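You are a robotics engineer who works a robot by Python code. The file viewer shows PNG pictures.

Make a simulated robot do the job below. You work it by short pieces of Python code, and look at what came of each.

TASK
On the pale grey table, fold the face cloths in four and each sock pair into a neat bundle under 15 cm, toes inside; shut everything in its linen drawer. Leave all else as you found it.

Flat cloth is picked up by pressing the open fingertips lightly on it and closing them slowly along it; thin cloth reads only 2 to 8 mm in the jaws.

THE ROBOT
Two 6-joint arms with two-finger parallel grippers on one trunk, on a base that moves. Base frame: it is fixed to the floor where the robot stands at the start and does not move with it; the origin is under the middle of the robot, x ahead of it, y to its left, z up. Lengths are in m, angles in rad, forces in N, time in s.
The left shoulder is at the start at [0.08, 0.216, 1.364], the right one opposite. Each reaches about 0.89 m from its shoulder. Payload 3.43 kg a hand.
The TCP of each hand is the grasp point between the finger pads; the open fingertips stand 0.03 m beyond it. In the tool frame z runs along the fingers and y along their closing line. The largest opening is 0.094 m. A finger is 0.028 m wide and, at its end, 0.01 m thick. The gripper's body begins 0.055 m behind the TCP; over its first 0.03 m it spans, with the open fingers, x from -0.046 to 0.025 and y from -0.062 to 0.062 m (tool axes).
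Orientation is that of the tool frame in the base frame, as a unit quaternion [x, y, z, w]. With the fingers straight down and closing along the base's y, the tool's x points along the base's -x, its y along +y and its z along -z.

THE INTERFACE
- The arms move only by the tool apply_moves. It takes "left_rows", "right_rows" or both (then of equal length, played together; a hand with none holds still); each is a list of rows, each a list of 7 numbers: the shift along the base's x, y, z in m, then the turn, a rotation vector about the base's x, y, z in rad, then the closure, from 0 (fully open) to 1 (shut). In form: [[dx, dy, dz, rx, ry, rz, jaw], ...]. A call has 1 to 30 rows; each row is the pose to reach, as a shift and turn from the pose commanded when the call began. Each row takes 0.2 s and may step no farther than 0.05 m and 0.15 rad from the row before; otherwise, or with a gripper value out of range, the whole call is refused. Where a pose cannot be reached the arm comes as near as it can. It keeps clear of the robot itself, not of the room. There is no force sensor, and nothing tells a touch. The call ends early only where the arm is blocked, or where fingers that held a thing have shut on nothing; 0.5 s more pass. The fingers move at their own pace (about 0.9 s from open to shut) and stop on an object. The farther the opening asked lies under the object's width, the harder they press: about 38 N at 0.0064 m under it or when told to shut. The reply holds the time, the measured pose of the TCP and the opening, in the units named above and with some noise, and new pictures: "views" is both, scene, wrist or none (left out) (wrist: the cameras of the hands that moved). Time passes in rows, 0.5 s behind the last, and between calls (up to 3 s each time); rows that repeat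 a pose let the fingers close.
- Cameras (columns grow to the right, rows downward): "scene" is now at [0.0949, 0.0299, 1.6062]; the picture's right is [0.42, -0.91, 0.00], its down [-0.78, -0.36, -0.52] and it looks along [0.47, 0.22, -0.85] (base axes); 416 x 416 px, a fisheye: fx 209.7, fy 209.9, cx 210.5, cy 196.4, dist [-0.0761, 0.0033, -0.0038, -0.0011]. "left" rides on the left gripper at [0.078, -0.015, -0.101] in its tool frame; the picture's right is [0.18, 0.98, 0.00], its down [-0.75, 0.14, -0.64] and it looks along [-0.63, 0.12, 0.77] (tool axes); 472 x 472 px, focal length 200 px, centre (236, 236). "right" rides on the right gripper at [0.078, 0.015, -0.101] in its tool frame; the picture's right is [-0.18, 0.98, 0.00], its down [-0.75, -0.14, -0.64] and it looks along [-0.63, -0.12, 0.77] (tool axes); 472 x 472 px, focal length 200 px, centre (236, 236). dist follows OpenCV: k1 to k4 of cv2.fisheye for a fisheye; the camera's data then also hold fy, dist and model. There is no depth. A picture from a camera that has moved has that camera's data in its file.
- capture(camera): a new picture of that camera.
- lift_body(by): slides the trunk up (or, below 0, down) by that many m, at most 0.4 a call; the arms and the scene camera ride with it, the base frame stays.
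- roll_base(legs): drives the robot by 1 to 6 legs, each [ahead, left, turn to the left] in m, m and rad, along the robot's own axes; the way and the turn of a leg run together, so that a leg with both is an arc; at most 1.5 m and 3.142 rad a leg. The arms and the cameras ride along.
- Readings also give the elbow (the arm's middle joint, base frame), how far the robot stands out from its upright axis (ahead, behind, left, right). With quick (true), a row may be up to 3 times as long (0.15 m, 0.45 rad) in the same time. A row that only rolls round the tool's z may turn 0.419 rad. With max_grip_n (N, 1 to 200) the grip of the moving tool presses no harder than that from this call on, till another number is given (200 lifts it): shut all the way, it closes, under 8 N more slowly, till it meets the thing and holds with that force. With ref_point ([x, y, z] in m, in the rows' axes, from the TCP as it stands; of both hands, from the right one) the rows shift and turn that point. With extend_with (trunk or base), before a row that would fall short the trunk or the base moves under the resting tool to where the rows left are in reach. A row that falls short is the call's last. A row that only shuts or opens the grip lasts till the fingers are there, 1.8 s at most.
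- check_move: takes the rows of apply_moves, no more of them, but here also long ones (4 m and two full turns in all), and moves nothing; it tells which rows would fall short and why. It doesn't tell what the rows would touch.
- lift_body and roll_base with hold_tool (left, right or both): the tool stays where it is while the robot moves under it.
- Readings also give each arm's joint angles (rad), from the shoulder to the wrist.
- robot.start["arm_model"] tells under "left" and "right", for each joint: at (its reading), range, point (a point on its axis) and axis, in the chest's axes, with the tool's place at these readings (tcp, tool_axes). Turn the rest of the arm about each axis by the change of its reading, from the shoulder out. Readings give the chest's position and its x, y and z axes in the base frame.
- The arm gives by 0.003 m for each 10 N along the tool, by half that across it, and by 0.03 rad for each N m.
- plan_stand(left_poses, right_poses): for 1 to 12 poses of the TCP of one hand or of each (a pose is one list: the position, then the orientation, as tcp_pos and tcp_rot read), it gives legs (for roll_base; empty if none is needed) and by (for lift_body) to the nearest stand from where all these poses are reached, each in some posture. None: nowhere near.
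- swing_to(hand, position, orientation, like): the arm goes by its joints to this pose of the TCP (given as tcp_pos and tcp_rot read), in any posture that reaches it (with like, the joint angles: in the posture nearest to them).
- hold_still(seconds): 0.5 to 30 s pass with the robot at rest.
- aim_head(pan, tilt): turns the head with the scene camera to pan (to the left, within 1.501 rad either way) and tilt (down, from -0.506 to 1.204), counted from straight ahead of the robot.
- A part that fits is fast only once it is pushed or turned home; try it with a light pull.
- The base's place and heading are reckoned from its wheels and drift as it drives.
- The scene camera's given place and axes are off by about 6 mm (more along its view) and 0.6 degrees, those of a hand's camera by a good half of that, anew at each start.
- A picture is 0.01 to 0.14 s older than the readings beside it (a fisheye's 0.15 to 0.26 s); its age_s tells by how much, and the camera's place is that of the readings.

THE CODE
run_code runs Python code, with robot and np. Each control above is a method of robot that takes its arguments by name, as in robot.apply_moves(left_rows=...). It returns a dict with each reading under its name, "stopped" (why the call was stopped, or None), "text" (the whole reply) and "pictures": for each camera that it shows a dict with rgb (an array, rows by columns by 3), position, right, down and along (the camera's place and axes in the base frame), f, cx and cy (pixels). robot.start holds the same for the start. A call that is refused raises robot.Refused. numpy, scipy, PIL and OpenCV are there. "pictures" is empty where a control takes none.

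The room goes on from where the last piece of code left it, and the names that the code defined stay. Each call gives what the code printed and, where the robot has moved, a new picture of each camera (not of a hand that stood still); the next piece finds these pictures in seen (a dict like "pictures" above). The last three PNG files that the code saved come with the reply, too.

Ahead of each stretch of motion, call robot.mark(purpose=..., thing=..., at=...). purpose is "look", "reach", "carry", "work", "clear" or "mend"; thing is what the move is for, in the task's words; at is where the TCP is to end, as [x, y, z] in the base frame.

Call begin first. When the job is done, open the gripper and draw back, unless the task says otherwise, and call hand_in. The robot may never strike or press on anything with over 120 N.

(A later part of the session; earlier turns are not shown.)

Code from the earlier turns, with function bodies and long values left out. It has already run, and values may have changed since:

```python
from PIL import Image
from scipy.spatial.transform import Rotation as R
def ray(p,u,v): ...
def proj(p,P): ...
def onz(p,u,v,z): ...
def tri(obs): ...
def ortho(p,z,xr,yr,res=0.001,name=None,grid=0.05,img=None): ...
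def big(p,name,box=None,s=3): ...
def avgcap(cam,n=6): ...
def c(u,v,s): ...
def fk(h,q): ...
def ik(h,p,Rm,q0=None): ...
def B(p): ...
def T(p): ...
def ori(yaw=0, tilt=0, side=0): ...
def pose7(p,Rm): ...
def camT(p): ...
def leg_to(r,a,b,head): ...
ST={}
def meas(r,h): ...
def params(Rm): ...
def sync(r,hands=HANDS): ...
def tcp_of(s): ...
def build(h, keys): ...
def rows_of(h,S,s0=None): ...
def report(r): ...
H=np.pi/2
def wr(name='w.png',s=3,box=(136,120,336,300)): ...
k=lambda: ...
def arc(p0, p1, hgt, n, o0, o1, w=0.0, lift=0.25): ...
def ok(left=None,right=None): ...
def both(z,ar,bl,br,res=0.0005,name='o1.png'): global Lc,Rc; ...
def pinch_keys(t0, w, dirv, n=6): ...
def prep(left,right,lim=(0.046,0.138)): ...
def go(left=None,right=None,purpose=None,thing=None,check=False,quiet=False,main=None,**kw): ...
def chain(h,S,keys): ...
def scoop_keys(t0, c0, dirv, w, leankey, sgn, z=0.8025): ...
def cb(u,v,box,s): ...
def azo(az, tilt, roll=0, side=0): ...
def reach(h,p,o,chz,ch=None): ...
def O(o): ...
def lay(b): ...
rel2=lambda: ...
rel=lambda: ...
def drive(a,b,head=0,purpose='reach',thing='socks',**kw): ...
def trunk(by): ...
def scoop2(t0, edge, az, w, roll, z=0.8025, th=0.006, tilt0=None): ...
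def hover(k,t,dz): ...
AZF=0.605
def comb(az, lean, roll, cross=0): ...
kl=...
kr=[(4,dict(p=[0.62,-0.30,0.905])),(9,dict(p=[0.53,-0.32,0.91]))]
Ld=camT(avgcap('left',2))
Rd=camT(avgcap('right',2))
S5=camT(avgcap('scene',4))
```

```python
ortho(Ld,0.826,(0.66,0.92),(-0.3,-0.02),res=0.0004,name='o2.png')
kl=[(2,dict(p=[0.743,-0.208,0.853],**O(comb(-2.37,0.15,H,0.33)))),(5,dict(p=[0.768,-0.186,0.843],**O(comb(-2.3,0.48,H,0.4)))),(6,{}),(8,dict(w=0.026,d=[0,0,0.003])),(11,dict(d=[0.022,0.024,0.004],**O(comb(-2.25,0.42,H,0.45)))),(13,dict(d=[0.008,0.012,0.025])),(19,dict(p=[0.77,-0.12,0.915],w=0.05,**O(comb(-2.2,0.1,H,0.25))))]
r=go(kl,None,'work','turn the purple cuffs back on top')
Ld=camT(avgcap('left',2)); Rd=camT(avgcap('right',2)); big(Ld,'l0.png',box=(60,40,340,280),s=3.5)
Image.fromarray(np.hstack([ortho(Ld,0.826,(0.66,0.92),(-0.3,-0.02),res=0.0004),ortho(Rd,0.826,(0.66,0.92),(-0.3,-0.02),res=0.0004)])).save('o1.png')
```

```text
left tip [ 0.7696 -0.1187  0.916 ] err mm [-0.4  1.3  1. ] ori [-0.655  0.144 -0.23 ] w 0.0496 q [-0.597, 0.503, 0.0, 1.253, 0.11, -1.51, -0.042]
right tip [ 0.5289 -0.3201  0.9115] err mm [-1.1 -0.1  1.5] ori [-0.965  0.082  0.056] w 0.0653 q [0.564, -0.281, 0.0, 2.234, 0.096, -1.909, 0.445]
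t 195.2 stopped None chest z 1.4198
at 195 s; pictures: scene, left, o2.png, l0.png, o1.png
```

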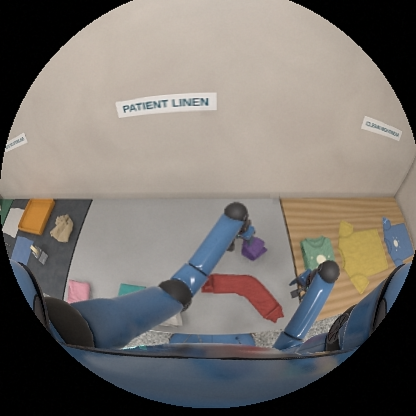

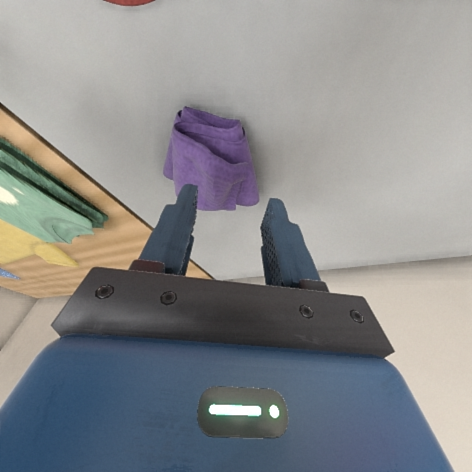

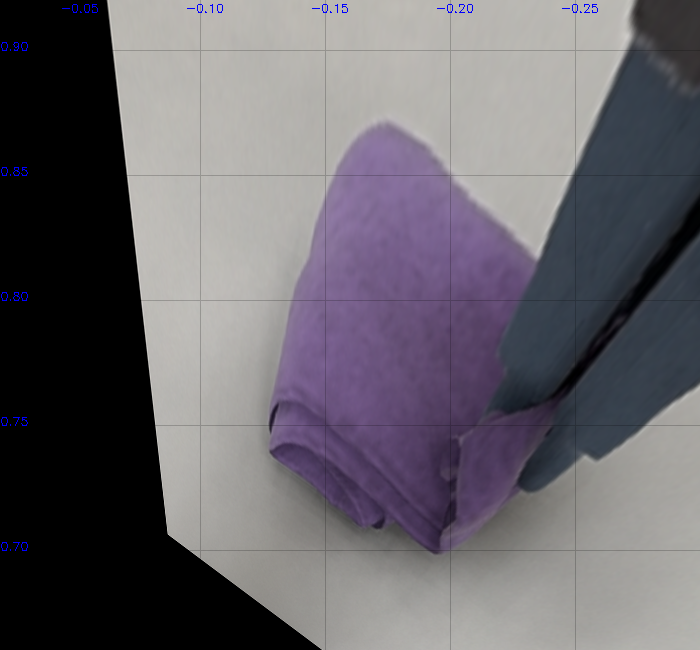

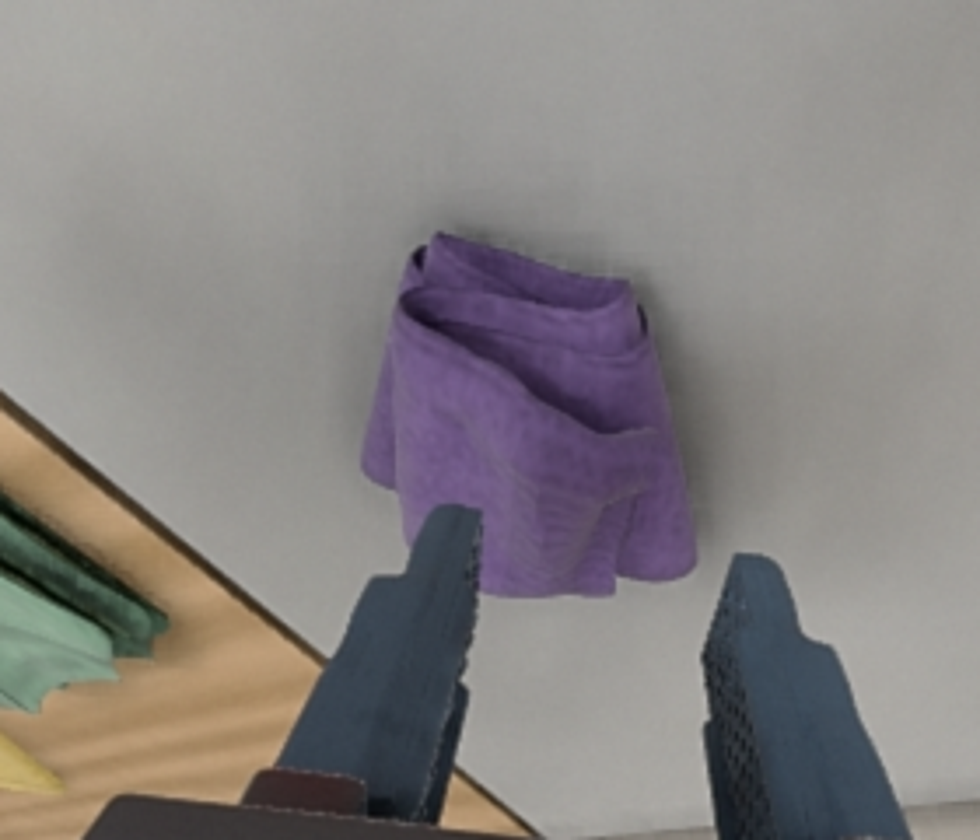

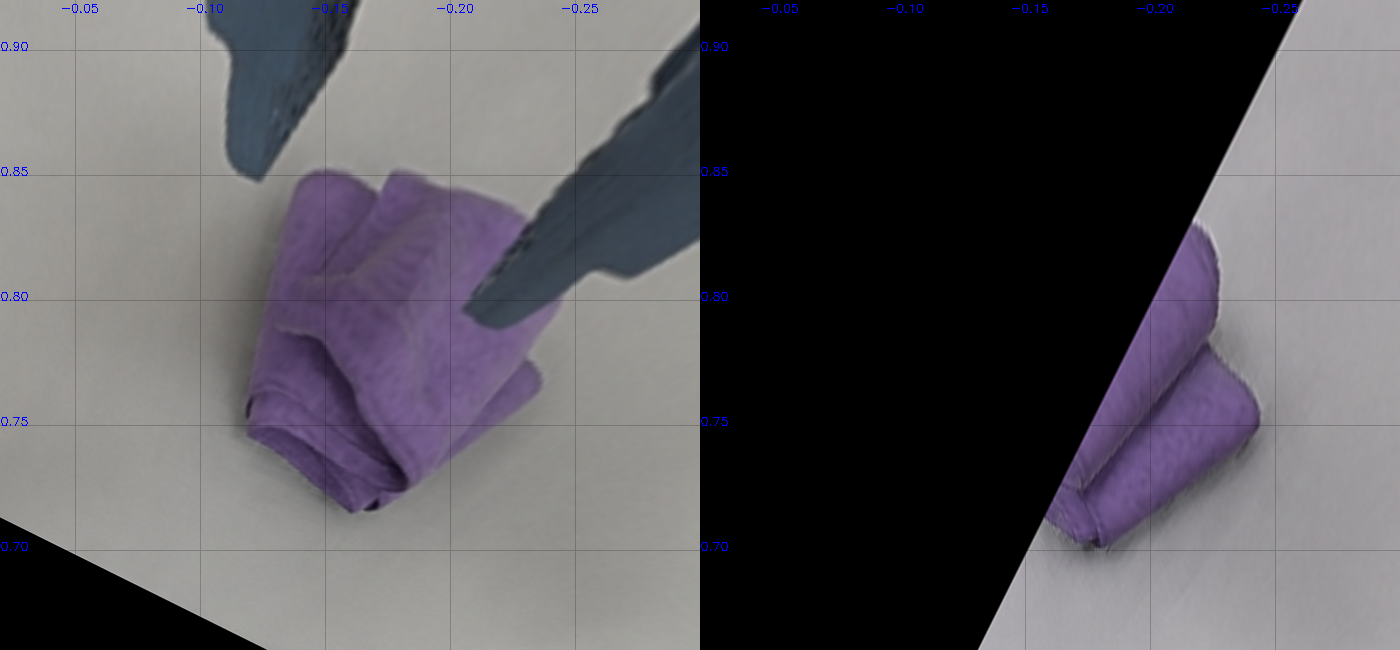

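```python
r=drive(0.115,-0.02,thing='red sock pair')
Ld=camT(avgcap('left',2)); Rd=camT(avgcap('right',2)); S5=camT(avgcap('scene',4)); S5['position']=S5['position']+[0.009,0.010,0]
Image.fromarray(np.hstack([ortho(Ld,0.81,(0.38,0.72),(-0.33,0.1),res=0.0006),ortho(Rd,0.81,(0.38,0.72),(-0.36,0.0),res=0.0006)])).save('o1.png')
ortho(S5,0.809,(0.35,0.92),(-0.38,0.15),res=0.0007,name='o2.png');
```

```text
base [ 0.1209 -0.0198  0.    ] -0.0027
left tip [ 0.6663 -0.1569  0.9166] err mm [0. 0. 0.] ori [-0.664  0.141 -0.232] w 0.0496 q [-0.597, 0.503, 0.0, 1.253, 0.112, -1.51, -0.044]
right tip [ 0.424  -0.3556  0.9119] err mm [0. 0. 0.] ori [-0.973  0.084  0.055] w 0.0653 q [0.564, -0.281, 0.0, 2.234, 0.096, -1.909, 0.445]
t 197.0 stopped None chest z 1.4198
at 197 s; pictures: scene, right, left, o1.png, o2.png
```

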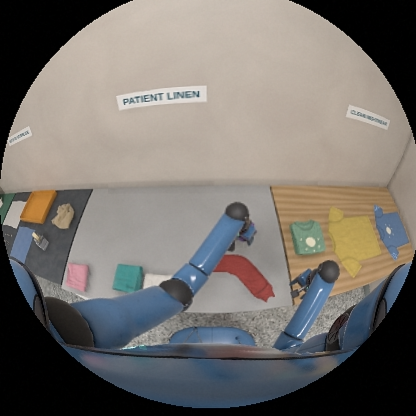

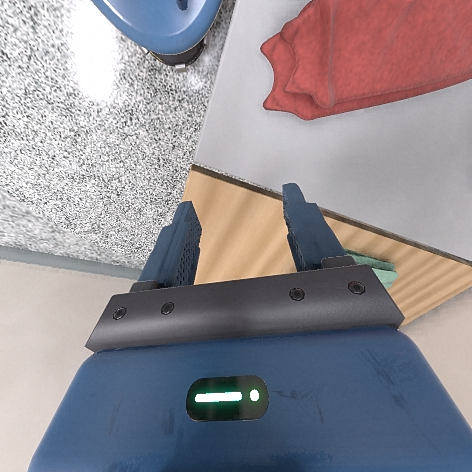

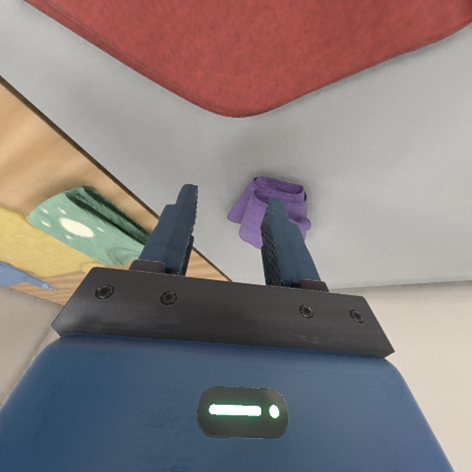

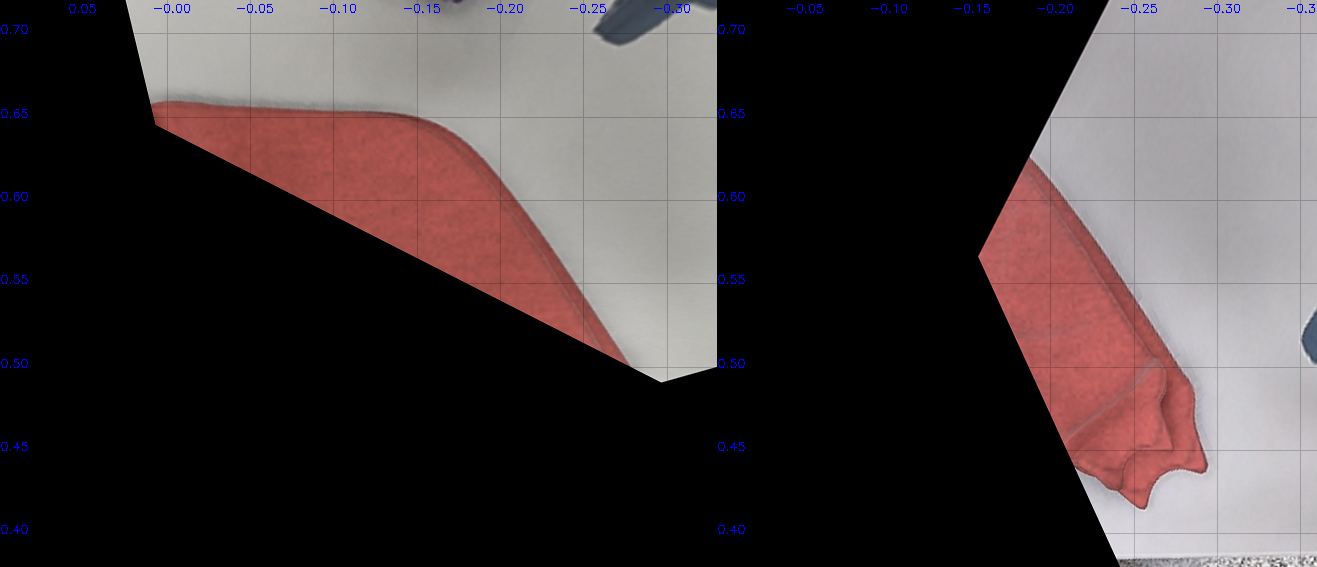

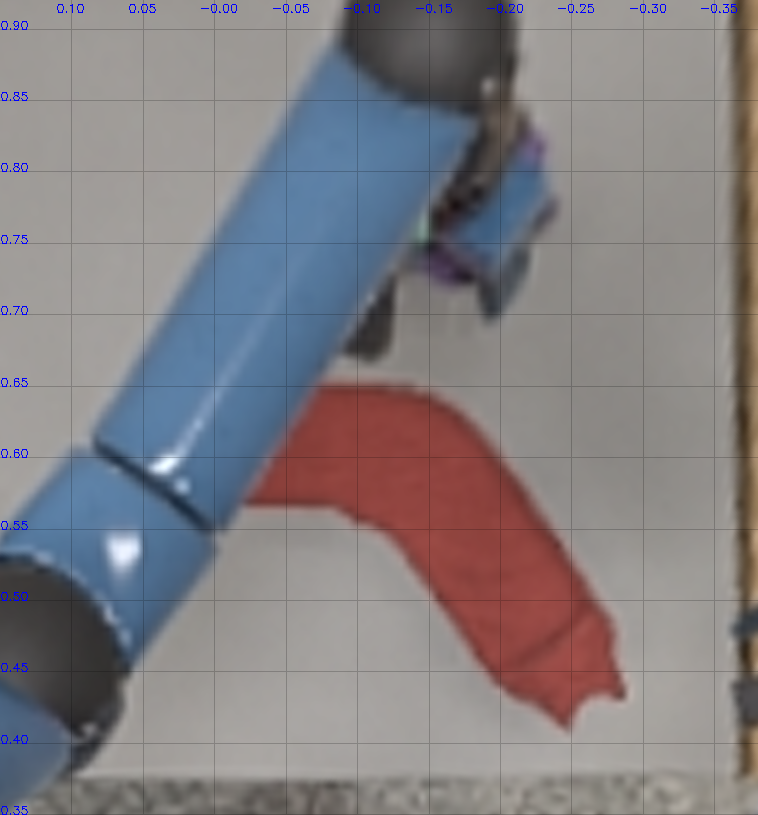

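```python
AZF=0.59
sr=scoop2(11,[0.427,-0.269],AZF,0.076,-H); sl=scoop2(11,[0.612,0.059],-H,0.066,H)
r=go([(4,dict(p=[0.635,-0.04,0.895],yaw=-0.3,tilt=0.06,side=-0.15,w=0.06)),hover(sl[0],8,0.04)]+sl,[(4,dict(p=[0.44,-0.29,0.885],w=0.072)),hover(sr[0],8,0.04)]+sr,'reach','red sock pair',main='right')
wr(s=2,box=(60,60,410,320))
```

```text
left tip [ 0.6135 -0.0021  0.8035] err mm [1.5 0.4 1. ] ori [-0.001  0.001 -0.267] w 0.0071 q [-0.312, 0.227, 0.0, 1.318, 0.257, -1.463, 0.297]
right tip [ 0.4877 -0.2286  0.8035] err mm [1.2 0.7 1. ] ori [-0.962  0.22   0.15 ] w 0.0075 q [0.105, -0.321, 0.0, 1.902, 0.171, -1.379, 0.857]
t 202.0 stopped None chest z 1.4198
at 202 s; pictures: scene, right, left, w.png
```

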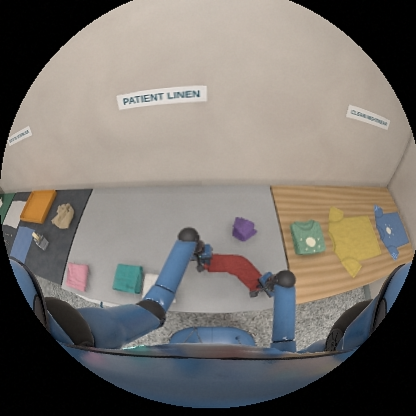

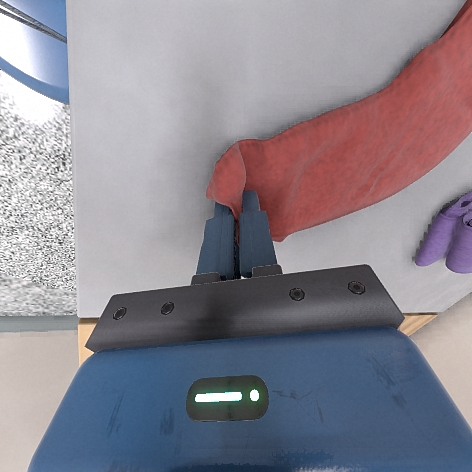

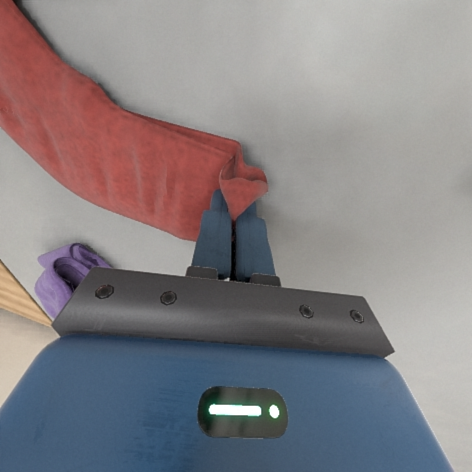

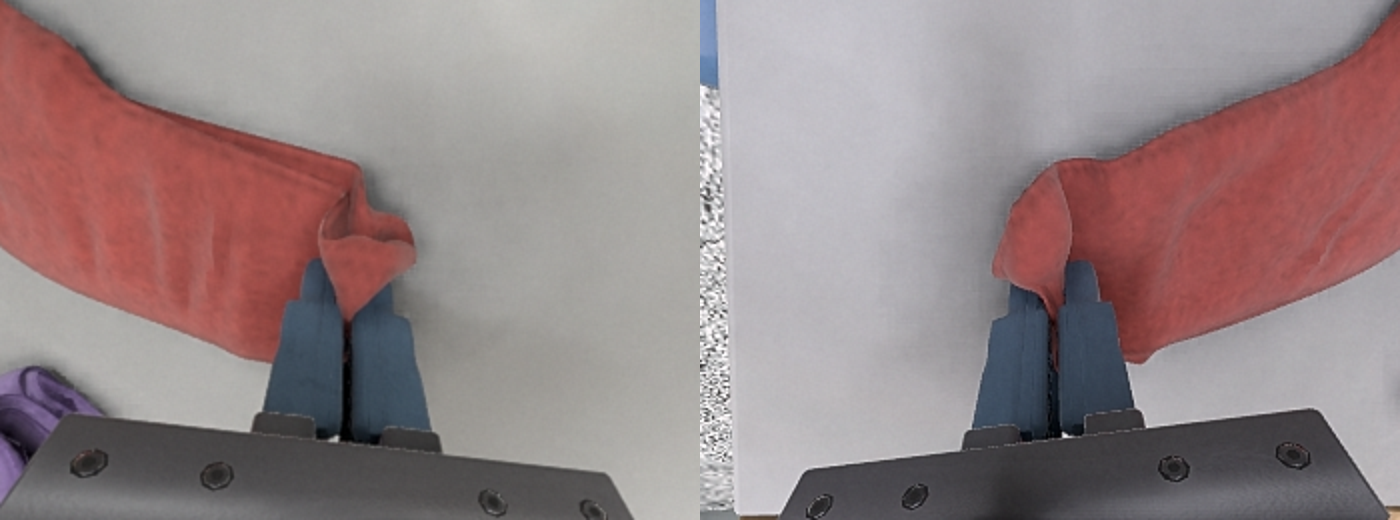

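```python
Sr=arc(ST['right'][:3],[0.586,-0.164,0.826],0.045,10,ST['right'][3:6],azo(AZF,-0.25,-H),lift=0.5)
Sr=chain('right',Sr,[(1,{}),(3,dict(w=0.024)),(4,dict(d=[0.002,0.001,0.004])),(7,dict(d=[0.008,0.005,0.05])),(12,dict(p=[0.50,-0.255,0.89],w=0.065,**O(azo(AZF,0.1,-H))))])
r=go(None,Sr,'work','fold the red toes in')
Rd=camT(avgcap('right',2)); big(Rd,'r0.png',box=(140,40,420,280),s=3.5)
ortho(Rd,0.815,(0.45,0.7),(-0.3,0.0),res=0.0004,name='o1.png');
```

```text
left tip [ 0.6136 -0.0023  0.8034] err mm [1.6 0.2 0.9] ori [ 0.001 -0.001 -0.27 ] w 0.0071 q [-0.312, 0.227, 0.0, 1.318, 0.257, -1.464, 0.297]
right tip [ 0.5015 -0.2534  0.8896] err mm [ 1.5  1.6 -0.4] ori [-0.98   0.085  0.055] w 0.0653 q [0.101, -0.183, 0.0, 2.08, 0.066, -1.817, 0.899]
t 212.6 stopped None chest z 1.4198
at 213 s; pictures: scene, right, r0.png, o1.png
```

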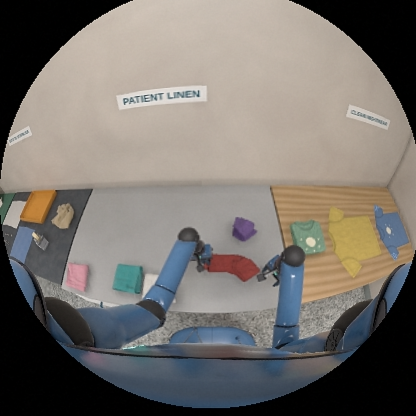

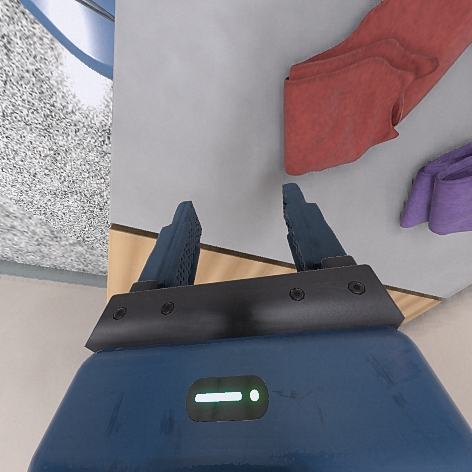

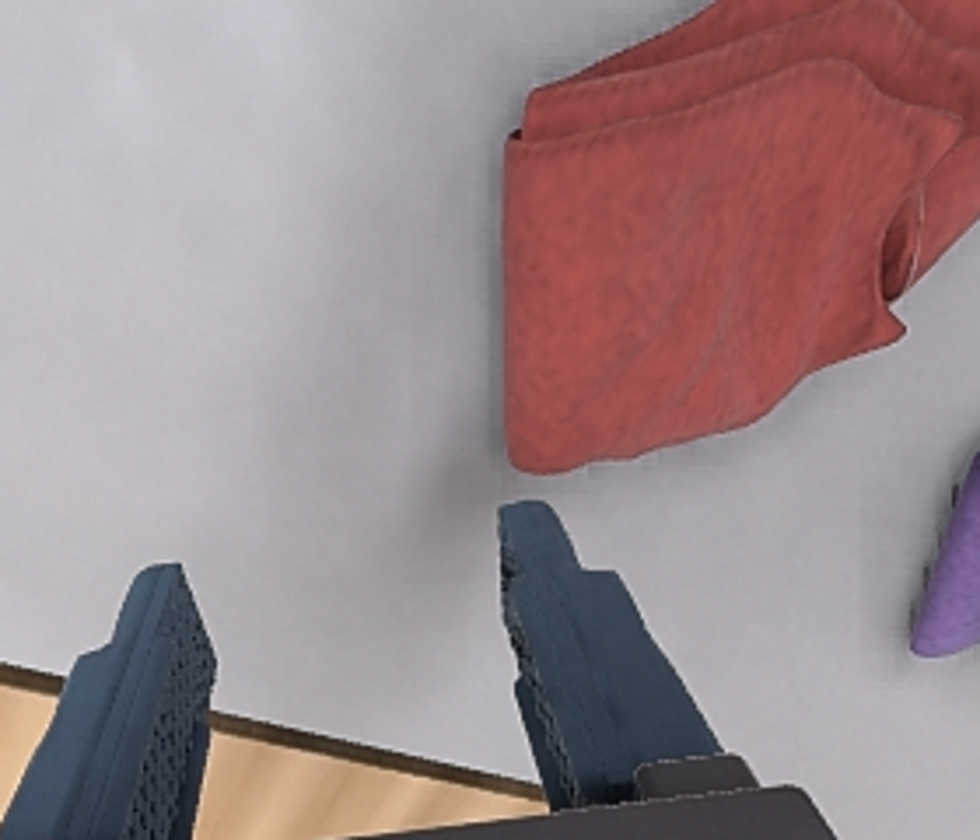

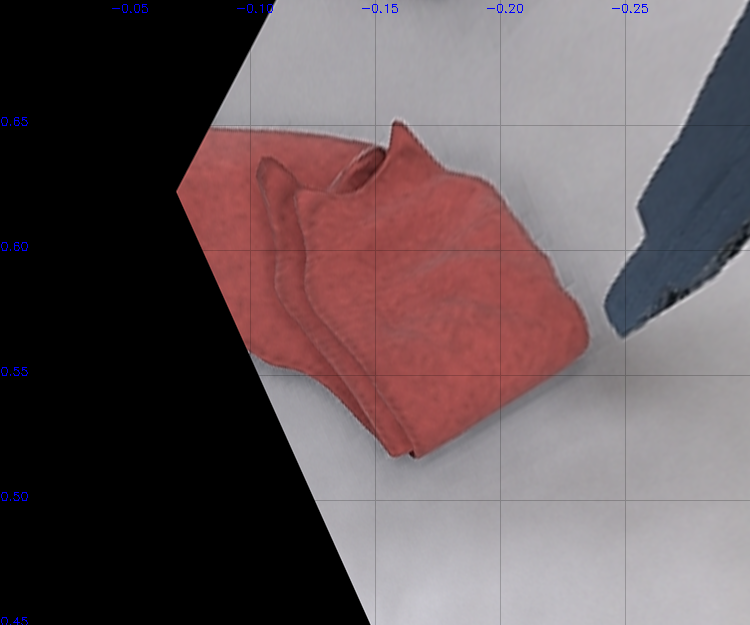

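```python
kl=[(2,dict(p=[0.612,-0.012,0.828])),(5,dict(p=[0.614,-0.058,0.872],**O(comb(-1.75,0.15,H,0.05)))),(8,dict(p=[0.607,-0.125,0.89],**O(comb(-2.0,0.05,H,0.1)))),(11,dict(p=[0.573,-0.183,0.87],**O(comb(-2.3,0.0,H,0.1)))),(14,dict(p=[0.544,-0.210,0.842],**O(comb(-2.4,0.0,H,0.1))))]
kr=[(4,dict(p=[0.46,-0.34,0.905])),(9,dict(p=[0.44,-0.42,0.915]))]
r=go(kl,kr,'work','wrap the red legs over the toes')
Ld=camT(avgcap('left',2)); Rd=camT(avgcap('right',2)); big(Ld,'l0.png',box=(100,60,420,300),s=3.2); big(Rd,'r0.png',box=(252,20,472,250),s=4)
ortho(Ld,0.826,(0.46,0.72),(-0.3,-0.02),res=0.0004,name='o2.png');
```

```text
left tip [ 0.5459 -0.2098  0.8412] err mm [ 1.9  0.2 -0.8] ori [-0.832  0.067 -0.075] w 0.0071 q [-0.862, 0.445, 0.0, 1.136, -0.002, -1.482, 0.035]
right tip [ 0.4418 -0.4188  0.9148] err mm [ 1.8  1.2 -0.2] ori [-0.98   0.085  0.055] w 0.0653 q [0.719, -0.131, 0.0, 2.114, 0.106, -1.953, 0.305]
t 215.8 stopped None chest z 1.4198
at 218 s; pictures: scene, right, left, l0.png, r0.png, o2.png
```

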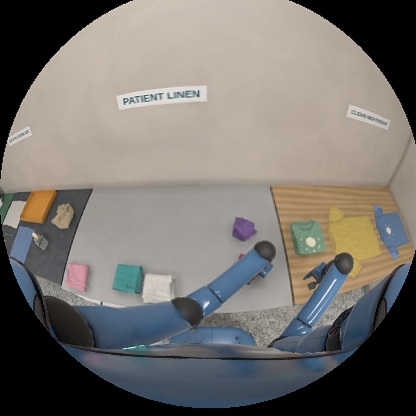

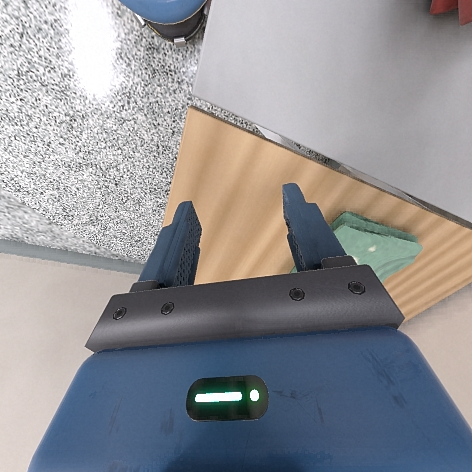

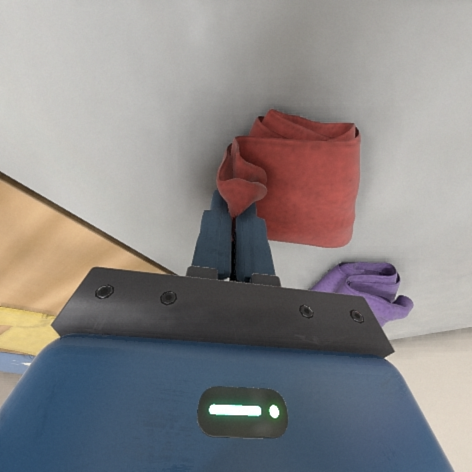

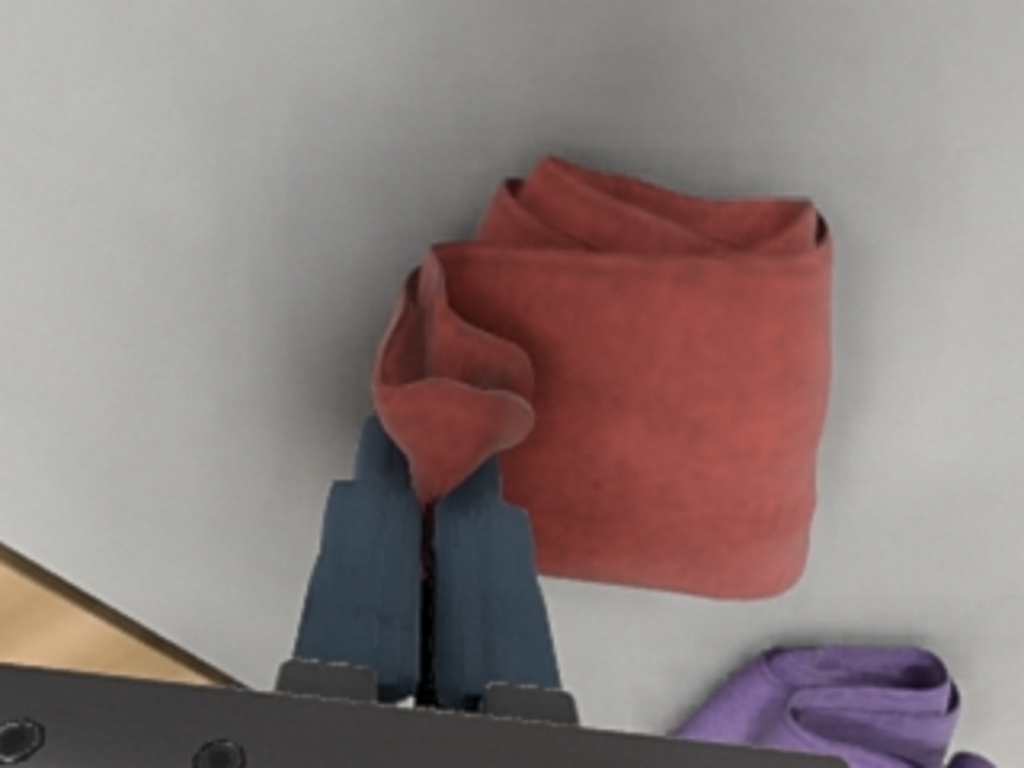

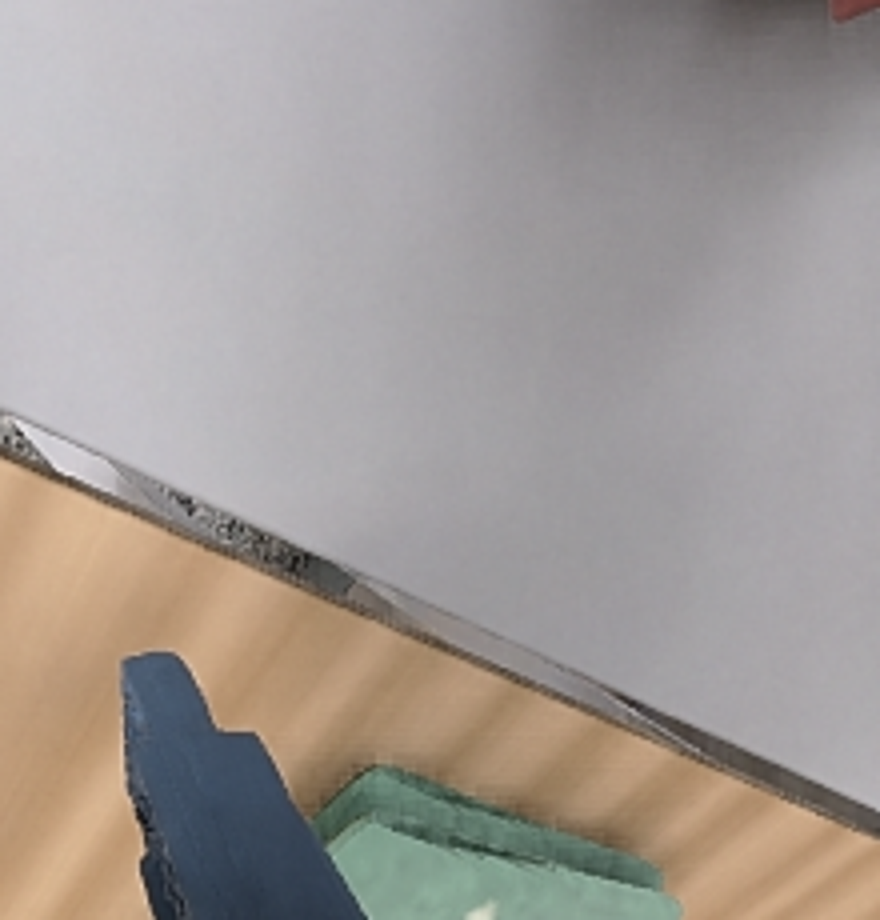

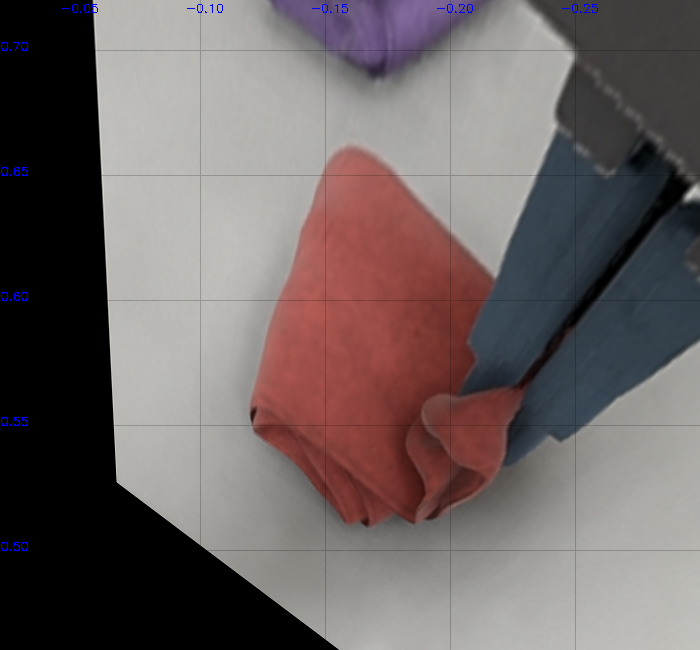

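```python
kl=[(2,dict(p=[0.552,-0.203,0.853],**O(comb(-2.37,0.15,H,0.12)))),(5,dict(p=[0.571,-0.184,0.843],**O(comb(-2.35,0.48,H,0.2)))),(6,{}),(8,dict(w=0.026,d=[0,0,0.003])),(11,dict(d=[0.018,0.022,0.005],**O(comb(-2.3,0.42,H,0.25)))),(13,dict(d=[0.006,0.012,0.025])),(19,dict(p=[0.60,-0.11,0.925],w=0.05,**O(comb(-2.1,0.1,H,0.2))))]
r=go(kl,None,'work','turn the red cuffs back on top')
Ld=camT(avgcap('left',2)); big(Ld,'l0.png',box=(60,0,380,280),s=3.3)
ortho(Ld,0.826,(0.46,0.9),(-0.3,-0.02),res=0.0005,name='o1.png');
```

```text
left tip [ 0.6008 -0.109   0.925 ] err mm [0.8 1.  0. ] ori [-0.553  0.122 -0.187] w 0.05 q [-0.607, 0.297, 0.0, 1.611, 0.084, -1.7, 0.086]
right tip [ 0.4411 -0.4186  0.9146] err mm [ 1.1  1.4 -0.4] ori [-0.98   0.085  0.057] w 0.0653 q [0.719, -0.133, 0.0, 2.114, 0.106, -1.953, 0.304]
t 222.0 stopped None chest z 1.4198
at 222 s; pictures: scene, left, l0.png, o1.png
```

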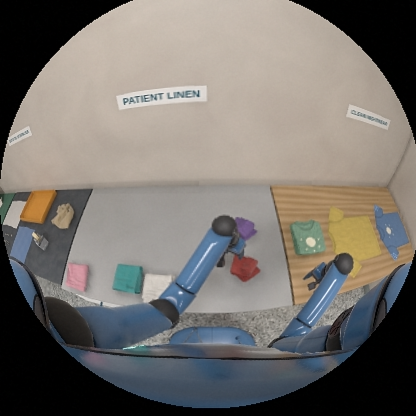

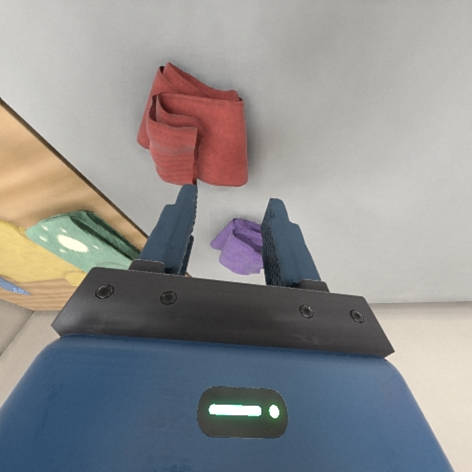

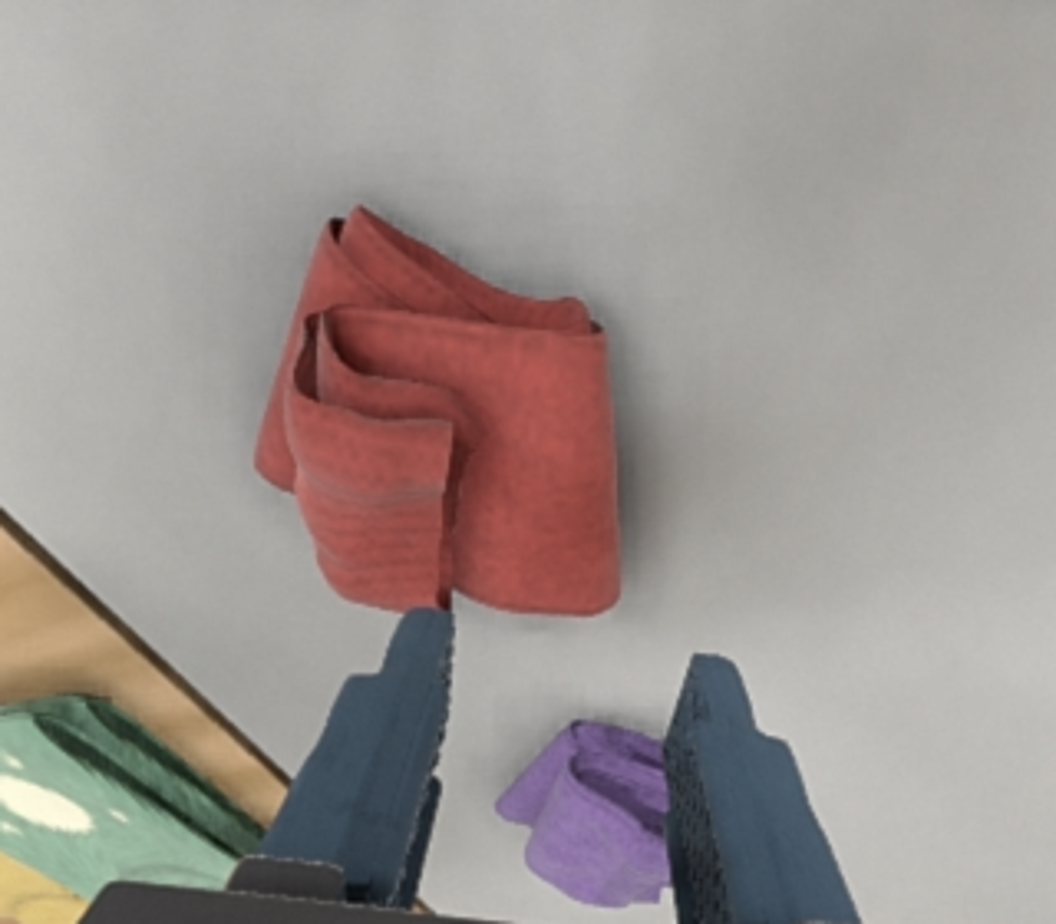

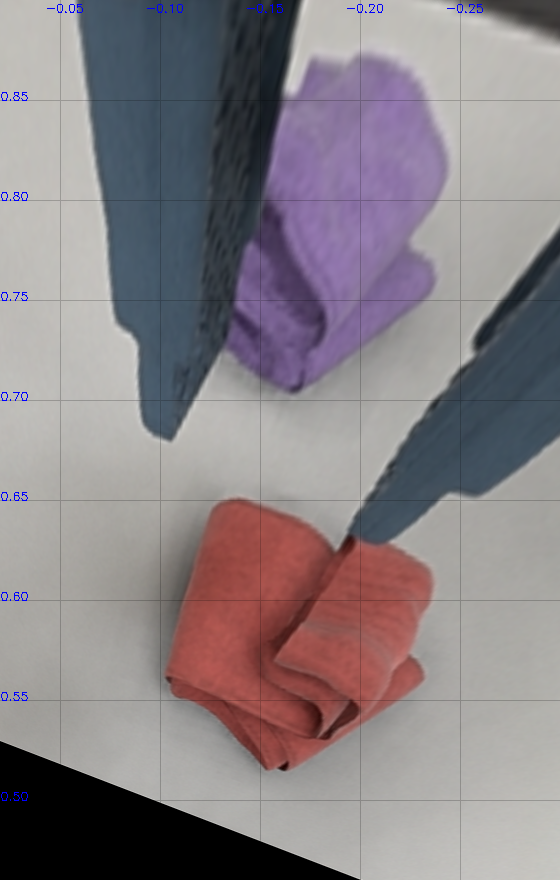

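```python
kl=[(5,dict(p=[0.60,0.04,0.97],yaw=-0.85,tilt=0.33,side=-0.08)),(11,dict(p=[0.60,0.20,0.985],yaw=-H,tilt=0.5,side=0,w=0.04))]
kr=[(4,dict(p=[0.54,-0.36,0.945],tilt=0.25,yaw=-0.8,w=0.08)),(8,dict(p=[0.68,-0.25,0.96],tilt=0.2,yaw=-0.55)),(12,dict(p=[0.778,-0.175,0.965],yaw=-0.35,tilt=0,side=0,w=0.094))]
r=go(kl,kr,'reach','purple sock bundle',main='right')
r=trunk(-0.07)
Rd=camT(avgcap('right',3)); big(Rd,'r0.png',box=(110,60,370,280),s=4)
Image.fromarray(np.hstack([ortho(Rd,0.812,(0.66,0.9),(-0.3,-0.06),res=0.0004),ortho(Rd,0.83,(0.66,0.9),(-0.3,-0.06),res=0.0004)])).save('o1.png')
```

```text
left tip [0.6013 0.2001 0.9851] err mm [1.3 0.1 0.1] ori [-1.575e+00  5.010e-01  1.000e-03] w 0.0389 q [0.023, -0.106, 0.0, 2.232, 0.01, -1.623, -1.592]
right tip [ 0.7798 -0.1733  0.9646] err mm [ 1.8  1.7 -0.4] ori [-0.351  0.002  0.   ] w 0.094 q [-0.11, 0.71, 0.0, 1.073, 0.002, -1.782, 0.459]
t 226.2 stopped None chest z 1.4198
left tip [0.6011 0.2    0.915 ] err mm [ 1.1 -0.   0. ] ori [-1.576e+00  5.030e-01 -1.000e-03] w 0.0389 q [0.023, -0.108, 0.0, 2.234, 0.01, -1.623, -1.592]
right tip [ 0.7804 -0.1734  0.895 ] err mm [2.4 1.6 0. ] ori [-0.351  0.002  0.   ] w 0.094 q [-0.11, 0.712, 0.0, 1.072, 0.002, -1.78, 0.459]
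t 227.6 stopped None chest z 1.3498
at 228 s; pictures: scene, right, left, r0.png, o1.png
```

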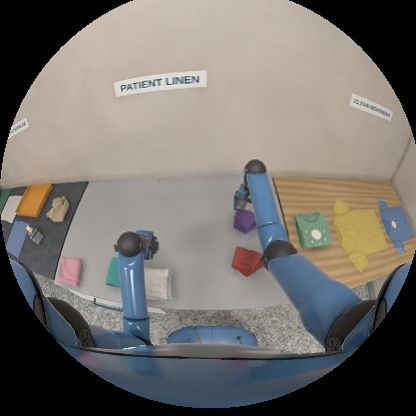

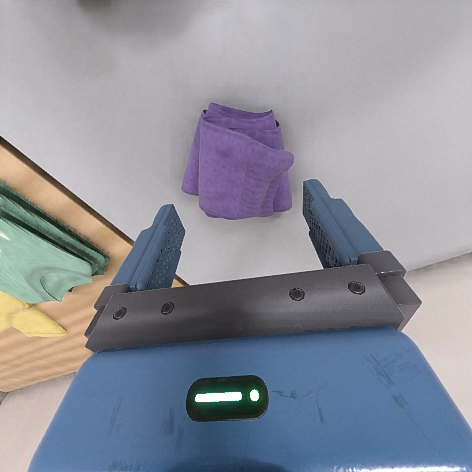

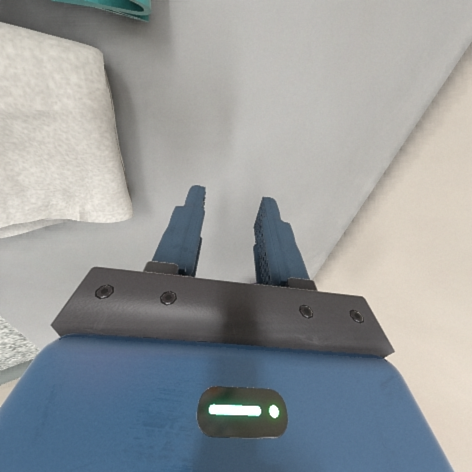

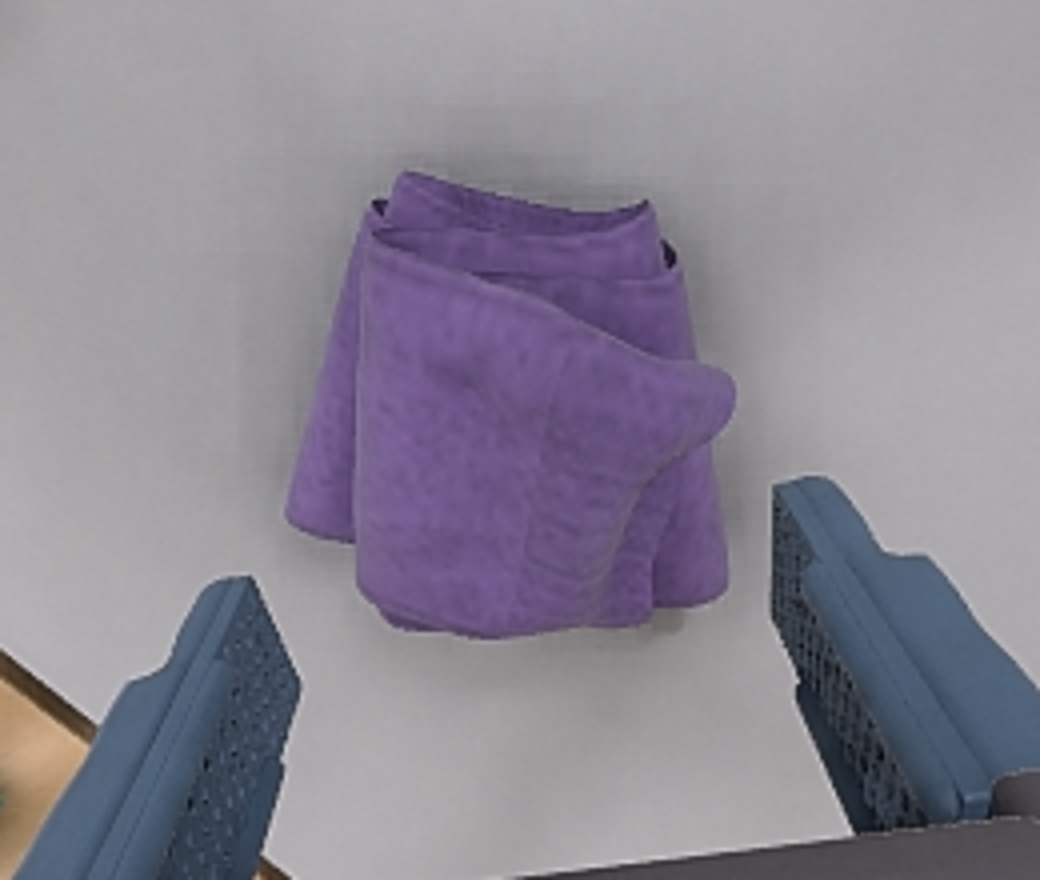

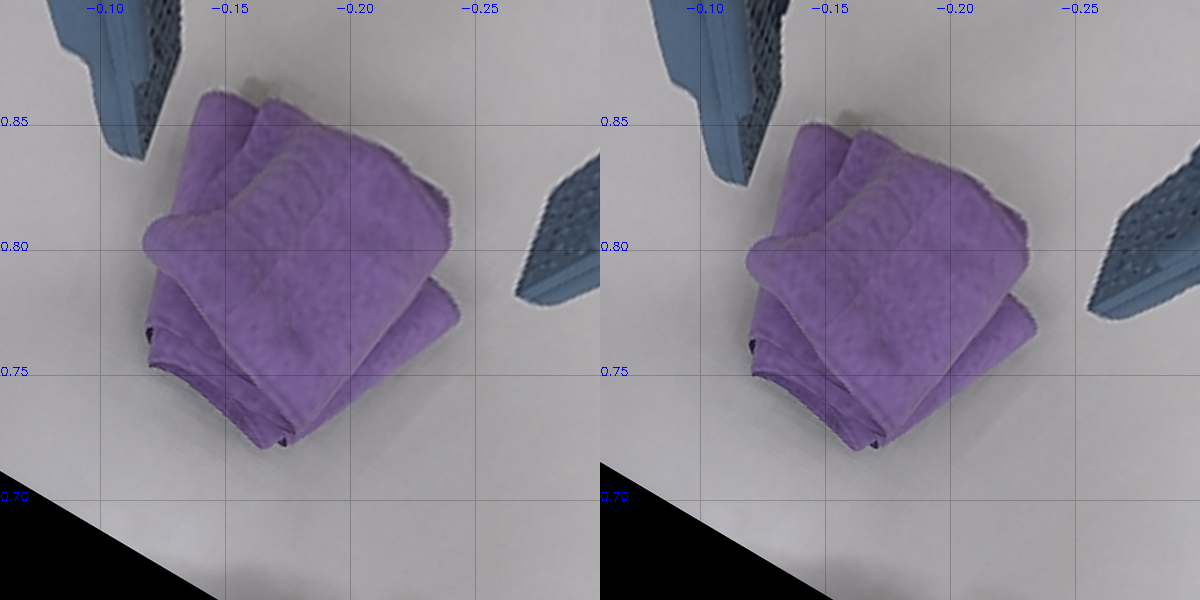

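```python
kr=[(3,dict(p=[0.770,-0.167,0.86],yaw=-0.56)),(7,dict(p=[0.772,-0.1675,0.805],yaw=-0.576))]
r=go(None,kr,'reach','purple sock bundle')
Rd=camT(avgcap('right',1)); big(Rd,'r0.png',box=(110,90,370,310),s=3)
```

```text
left tip [0.6001 0.2003 0.915 ] err mm [0.1 0.3 0. ] ori [-1.576e+00  5.030e-01 -1.000e-03] w 0.0389 q [0.023, -0.108, 0.0, 2.232, 0.01, -1.621, -1.592]
right tip [ 0.7735 -0.1652  0.8066] err mm [1.5 2.3 1.6] ori [-0.572 -0.    -0.002] w 0.094 q [-0.126, 0.71, 0.0, 0.794, -0.002, -1.506, 0.696]
t 229.5 stopped None chest z 1.3499
at 230 s; pictures: scene, right, r0.png
```

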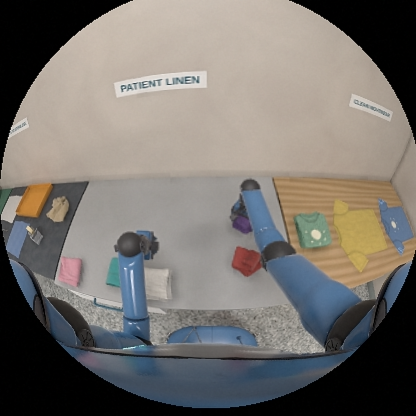

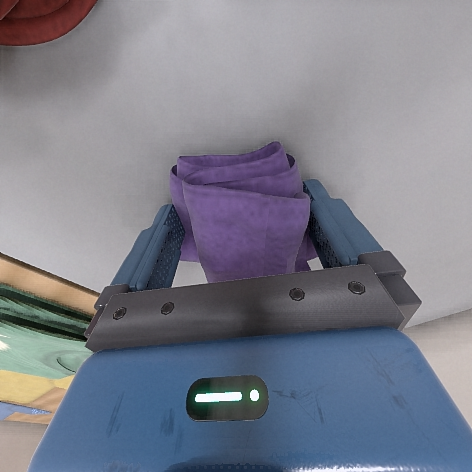

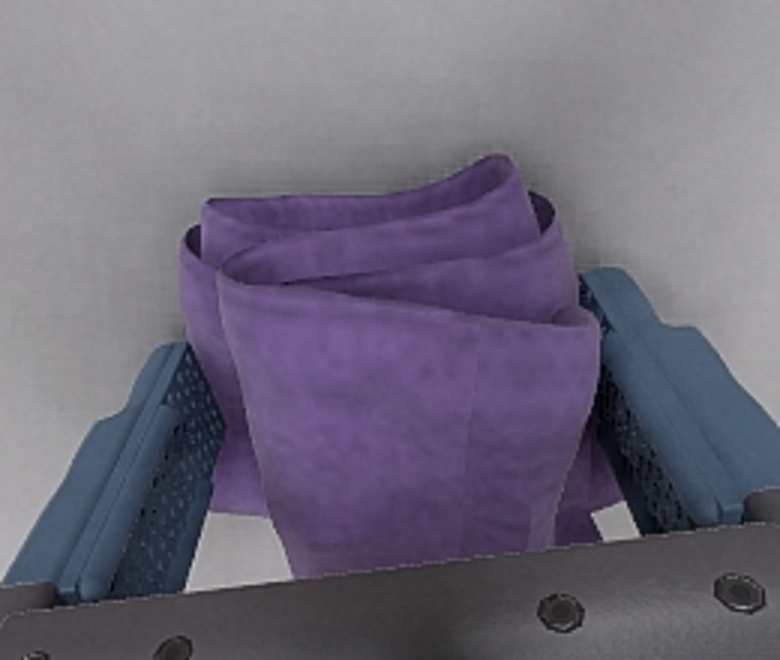

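```python
kr=[(1,dict(w=0.088)),(7,dict(w=0.04)),(9,{}),(12,dict(d=[-0.003,0,0.035]))]
r=go(None,kr,'reach','purple sock bundle',max_grip_n=12)
Rd=camT(avgcap('right',1)); big(Rd,'r0.png',box=(110,90,370,310),s=3)
S5=camT(avgcap('scene',2)); big(S5,'s1.png',box=(215,180,295,290),s=8)
```

```text
left tip [0.6008 0.2    0.9148] err mm [ 0.8 -0.  -0.2] ori [-1.576e+00  5.030e-01 -1.000e-03] w 0.0389 q [0.023, -0.108, 0.0, 2.232, 0.01, -1.621, -1.592]
right tip [ 0.77   -0.1659  0.8392] err mm [ 1.   1.6 -0.8] ori [-0.579 -0.004  0.002] w 0.0401 q [-0.126, 0.675, 0.0, 0.962, 0.002, -1.639, 0.702]
t 236.8 stopped None chest z 1.3498
at 238 s; pictures: scene, right, r0.png, s1.png
```

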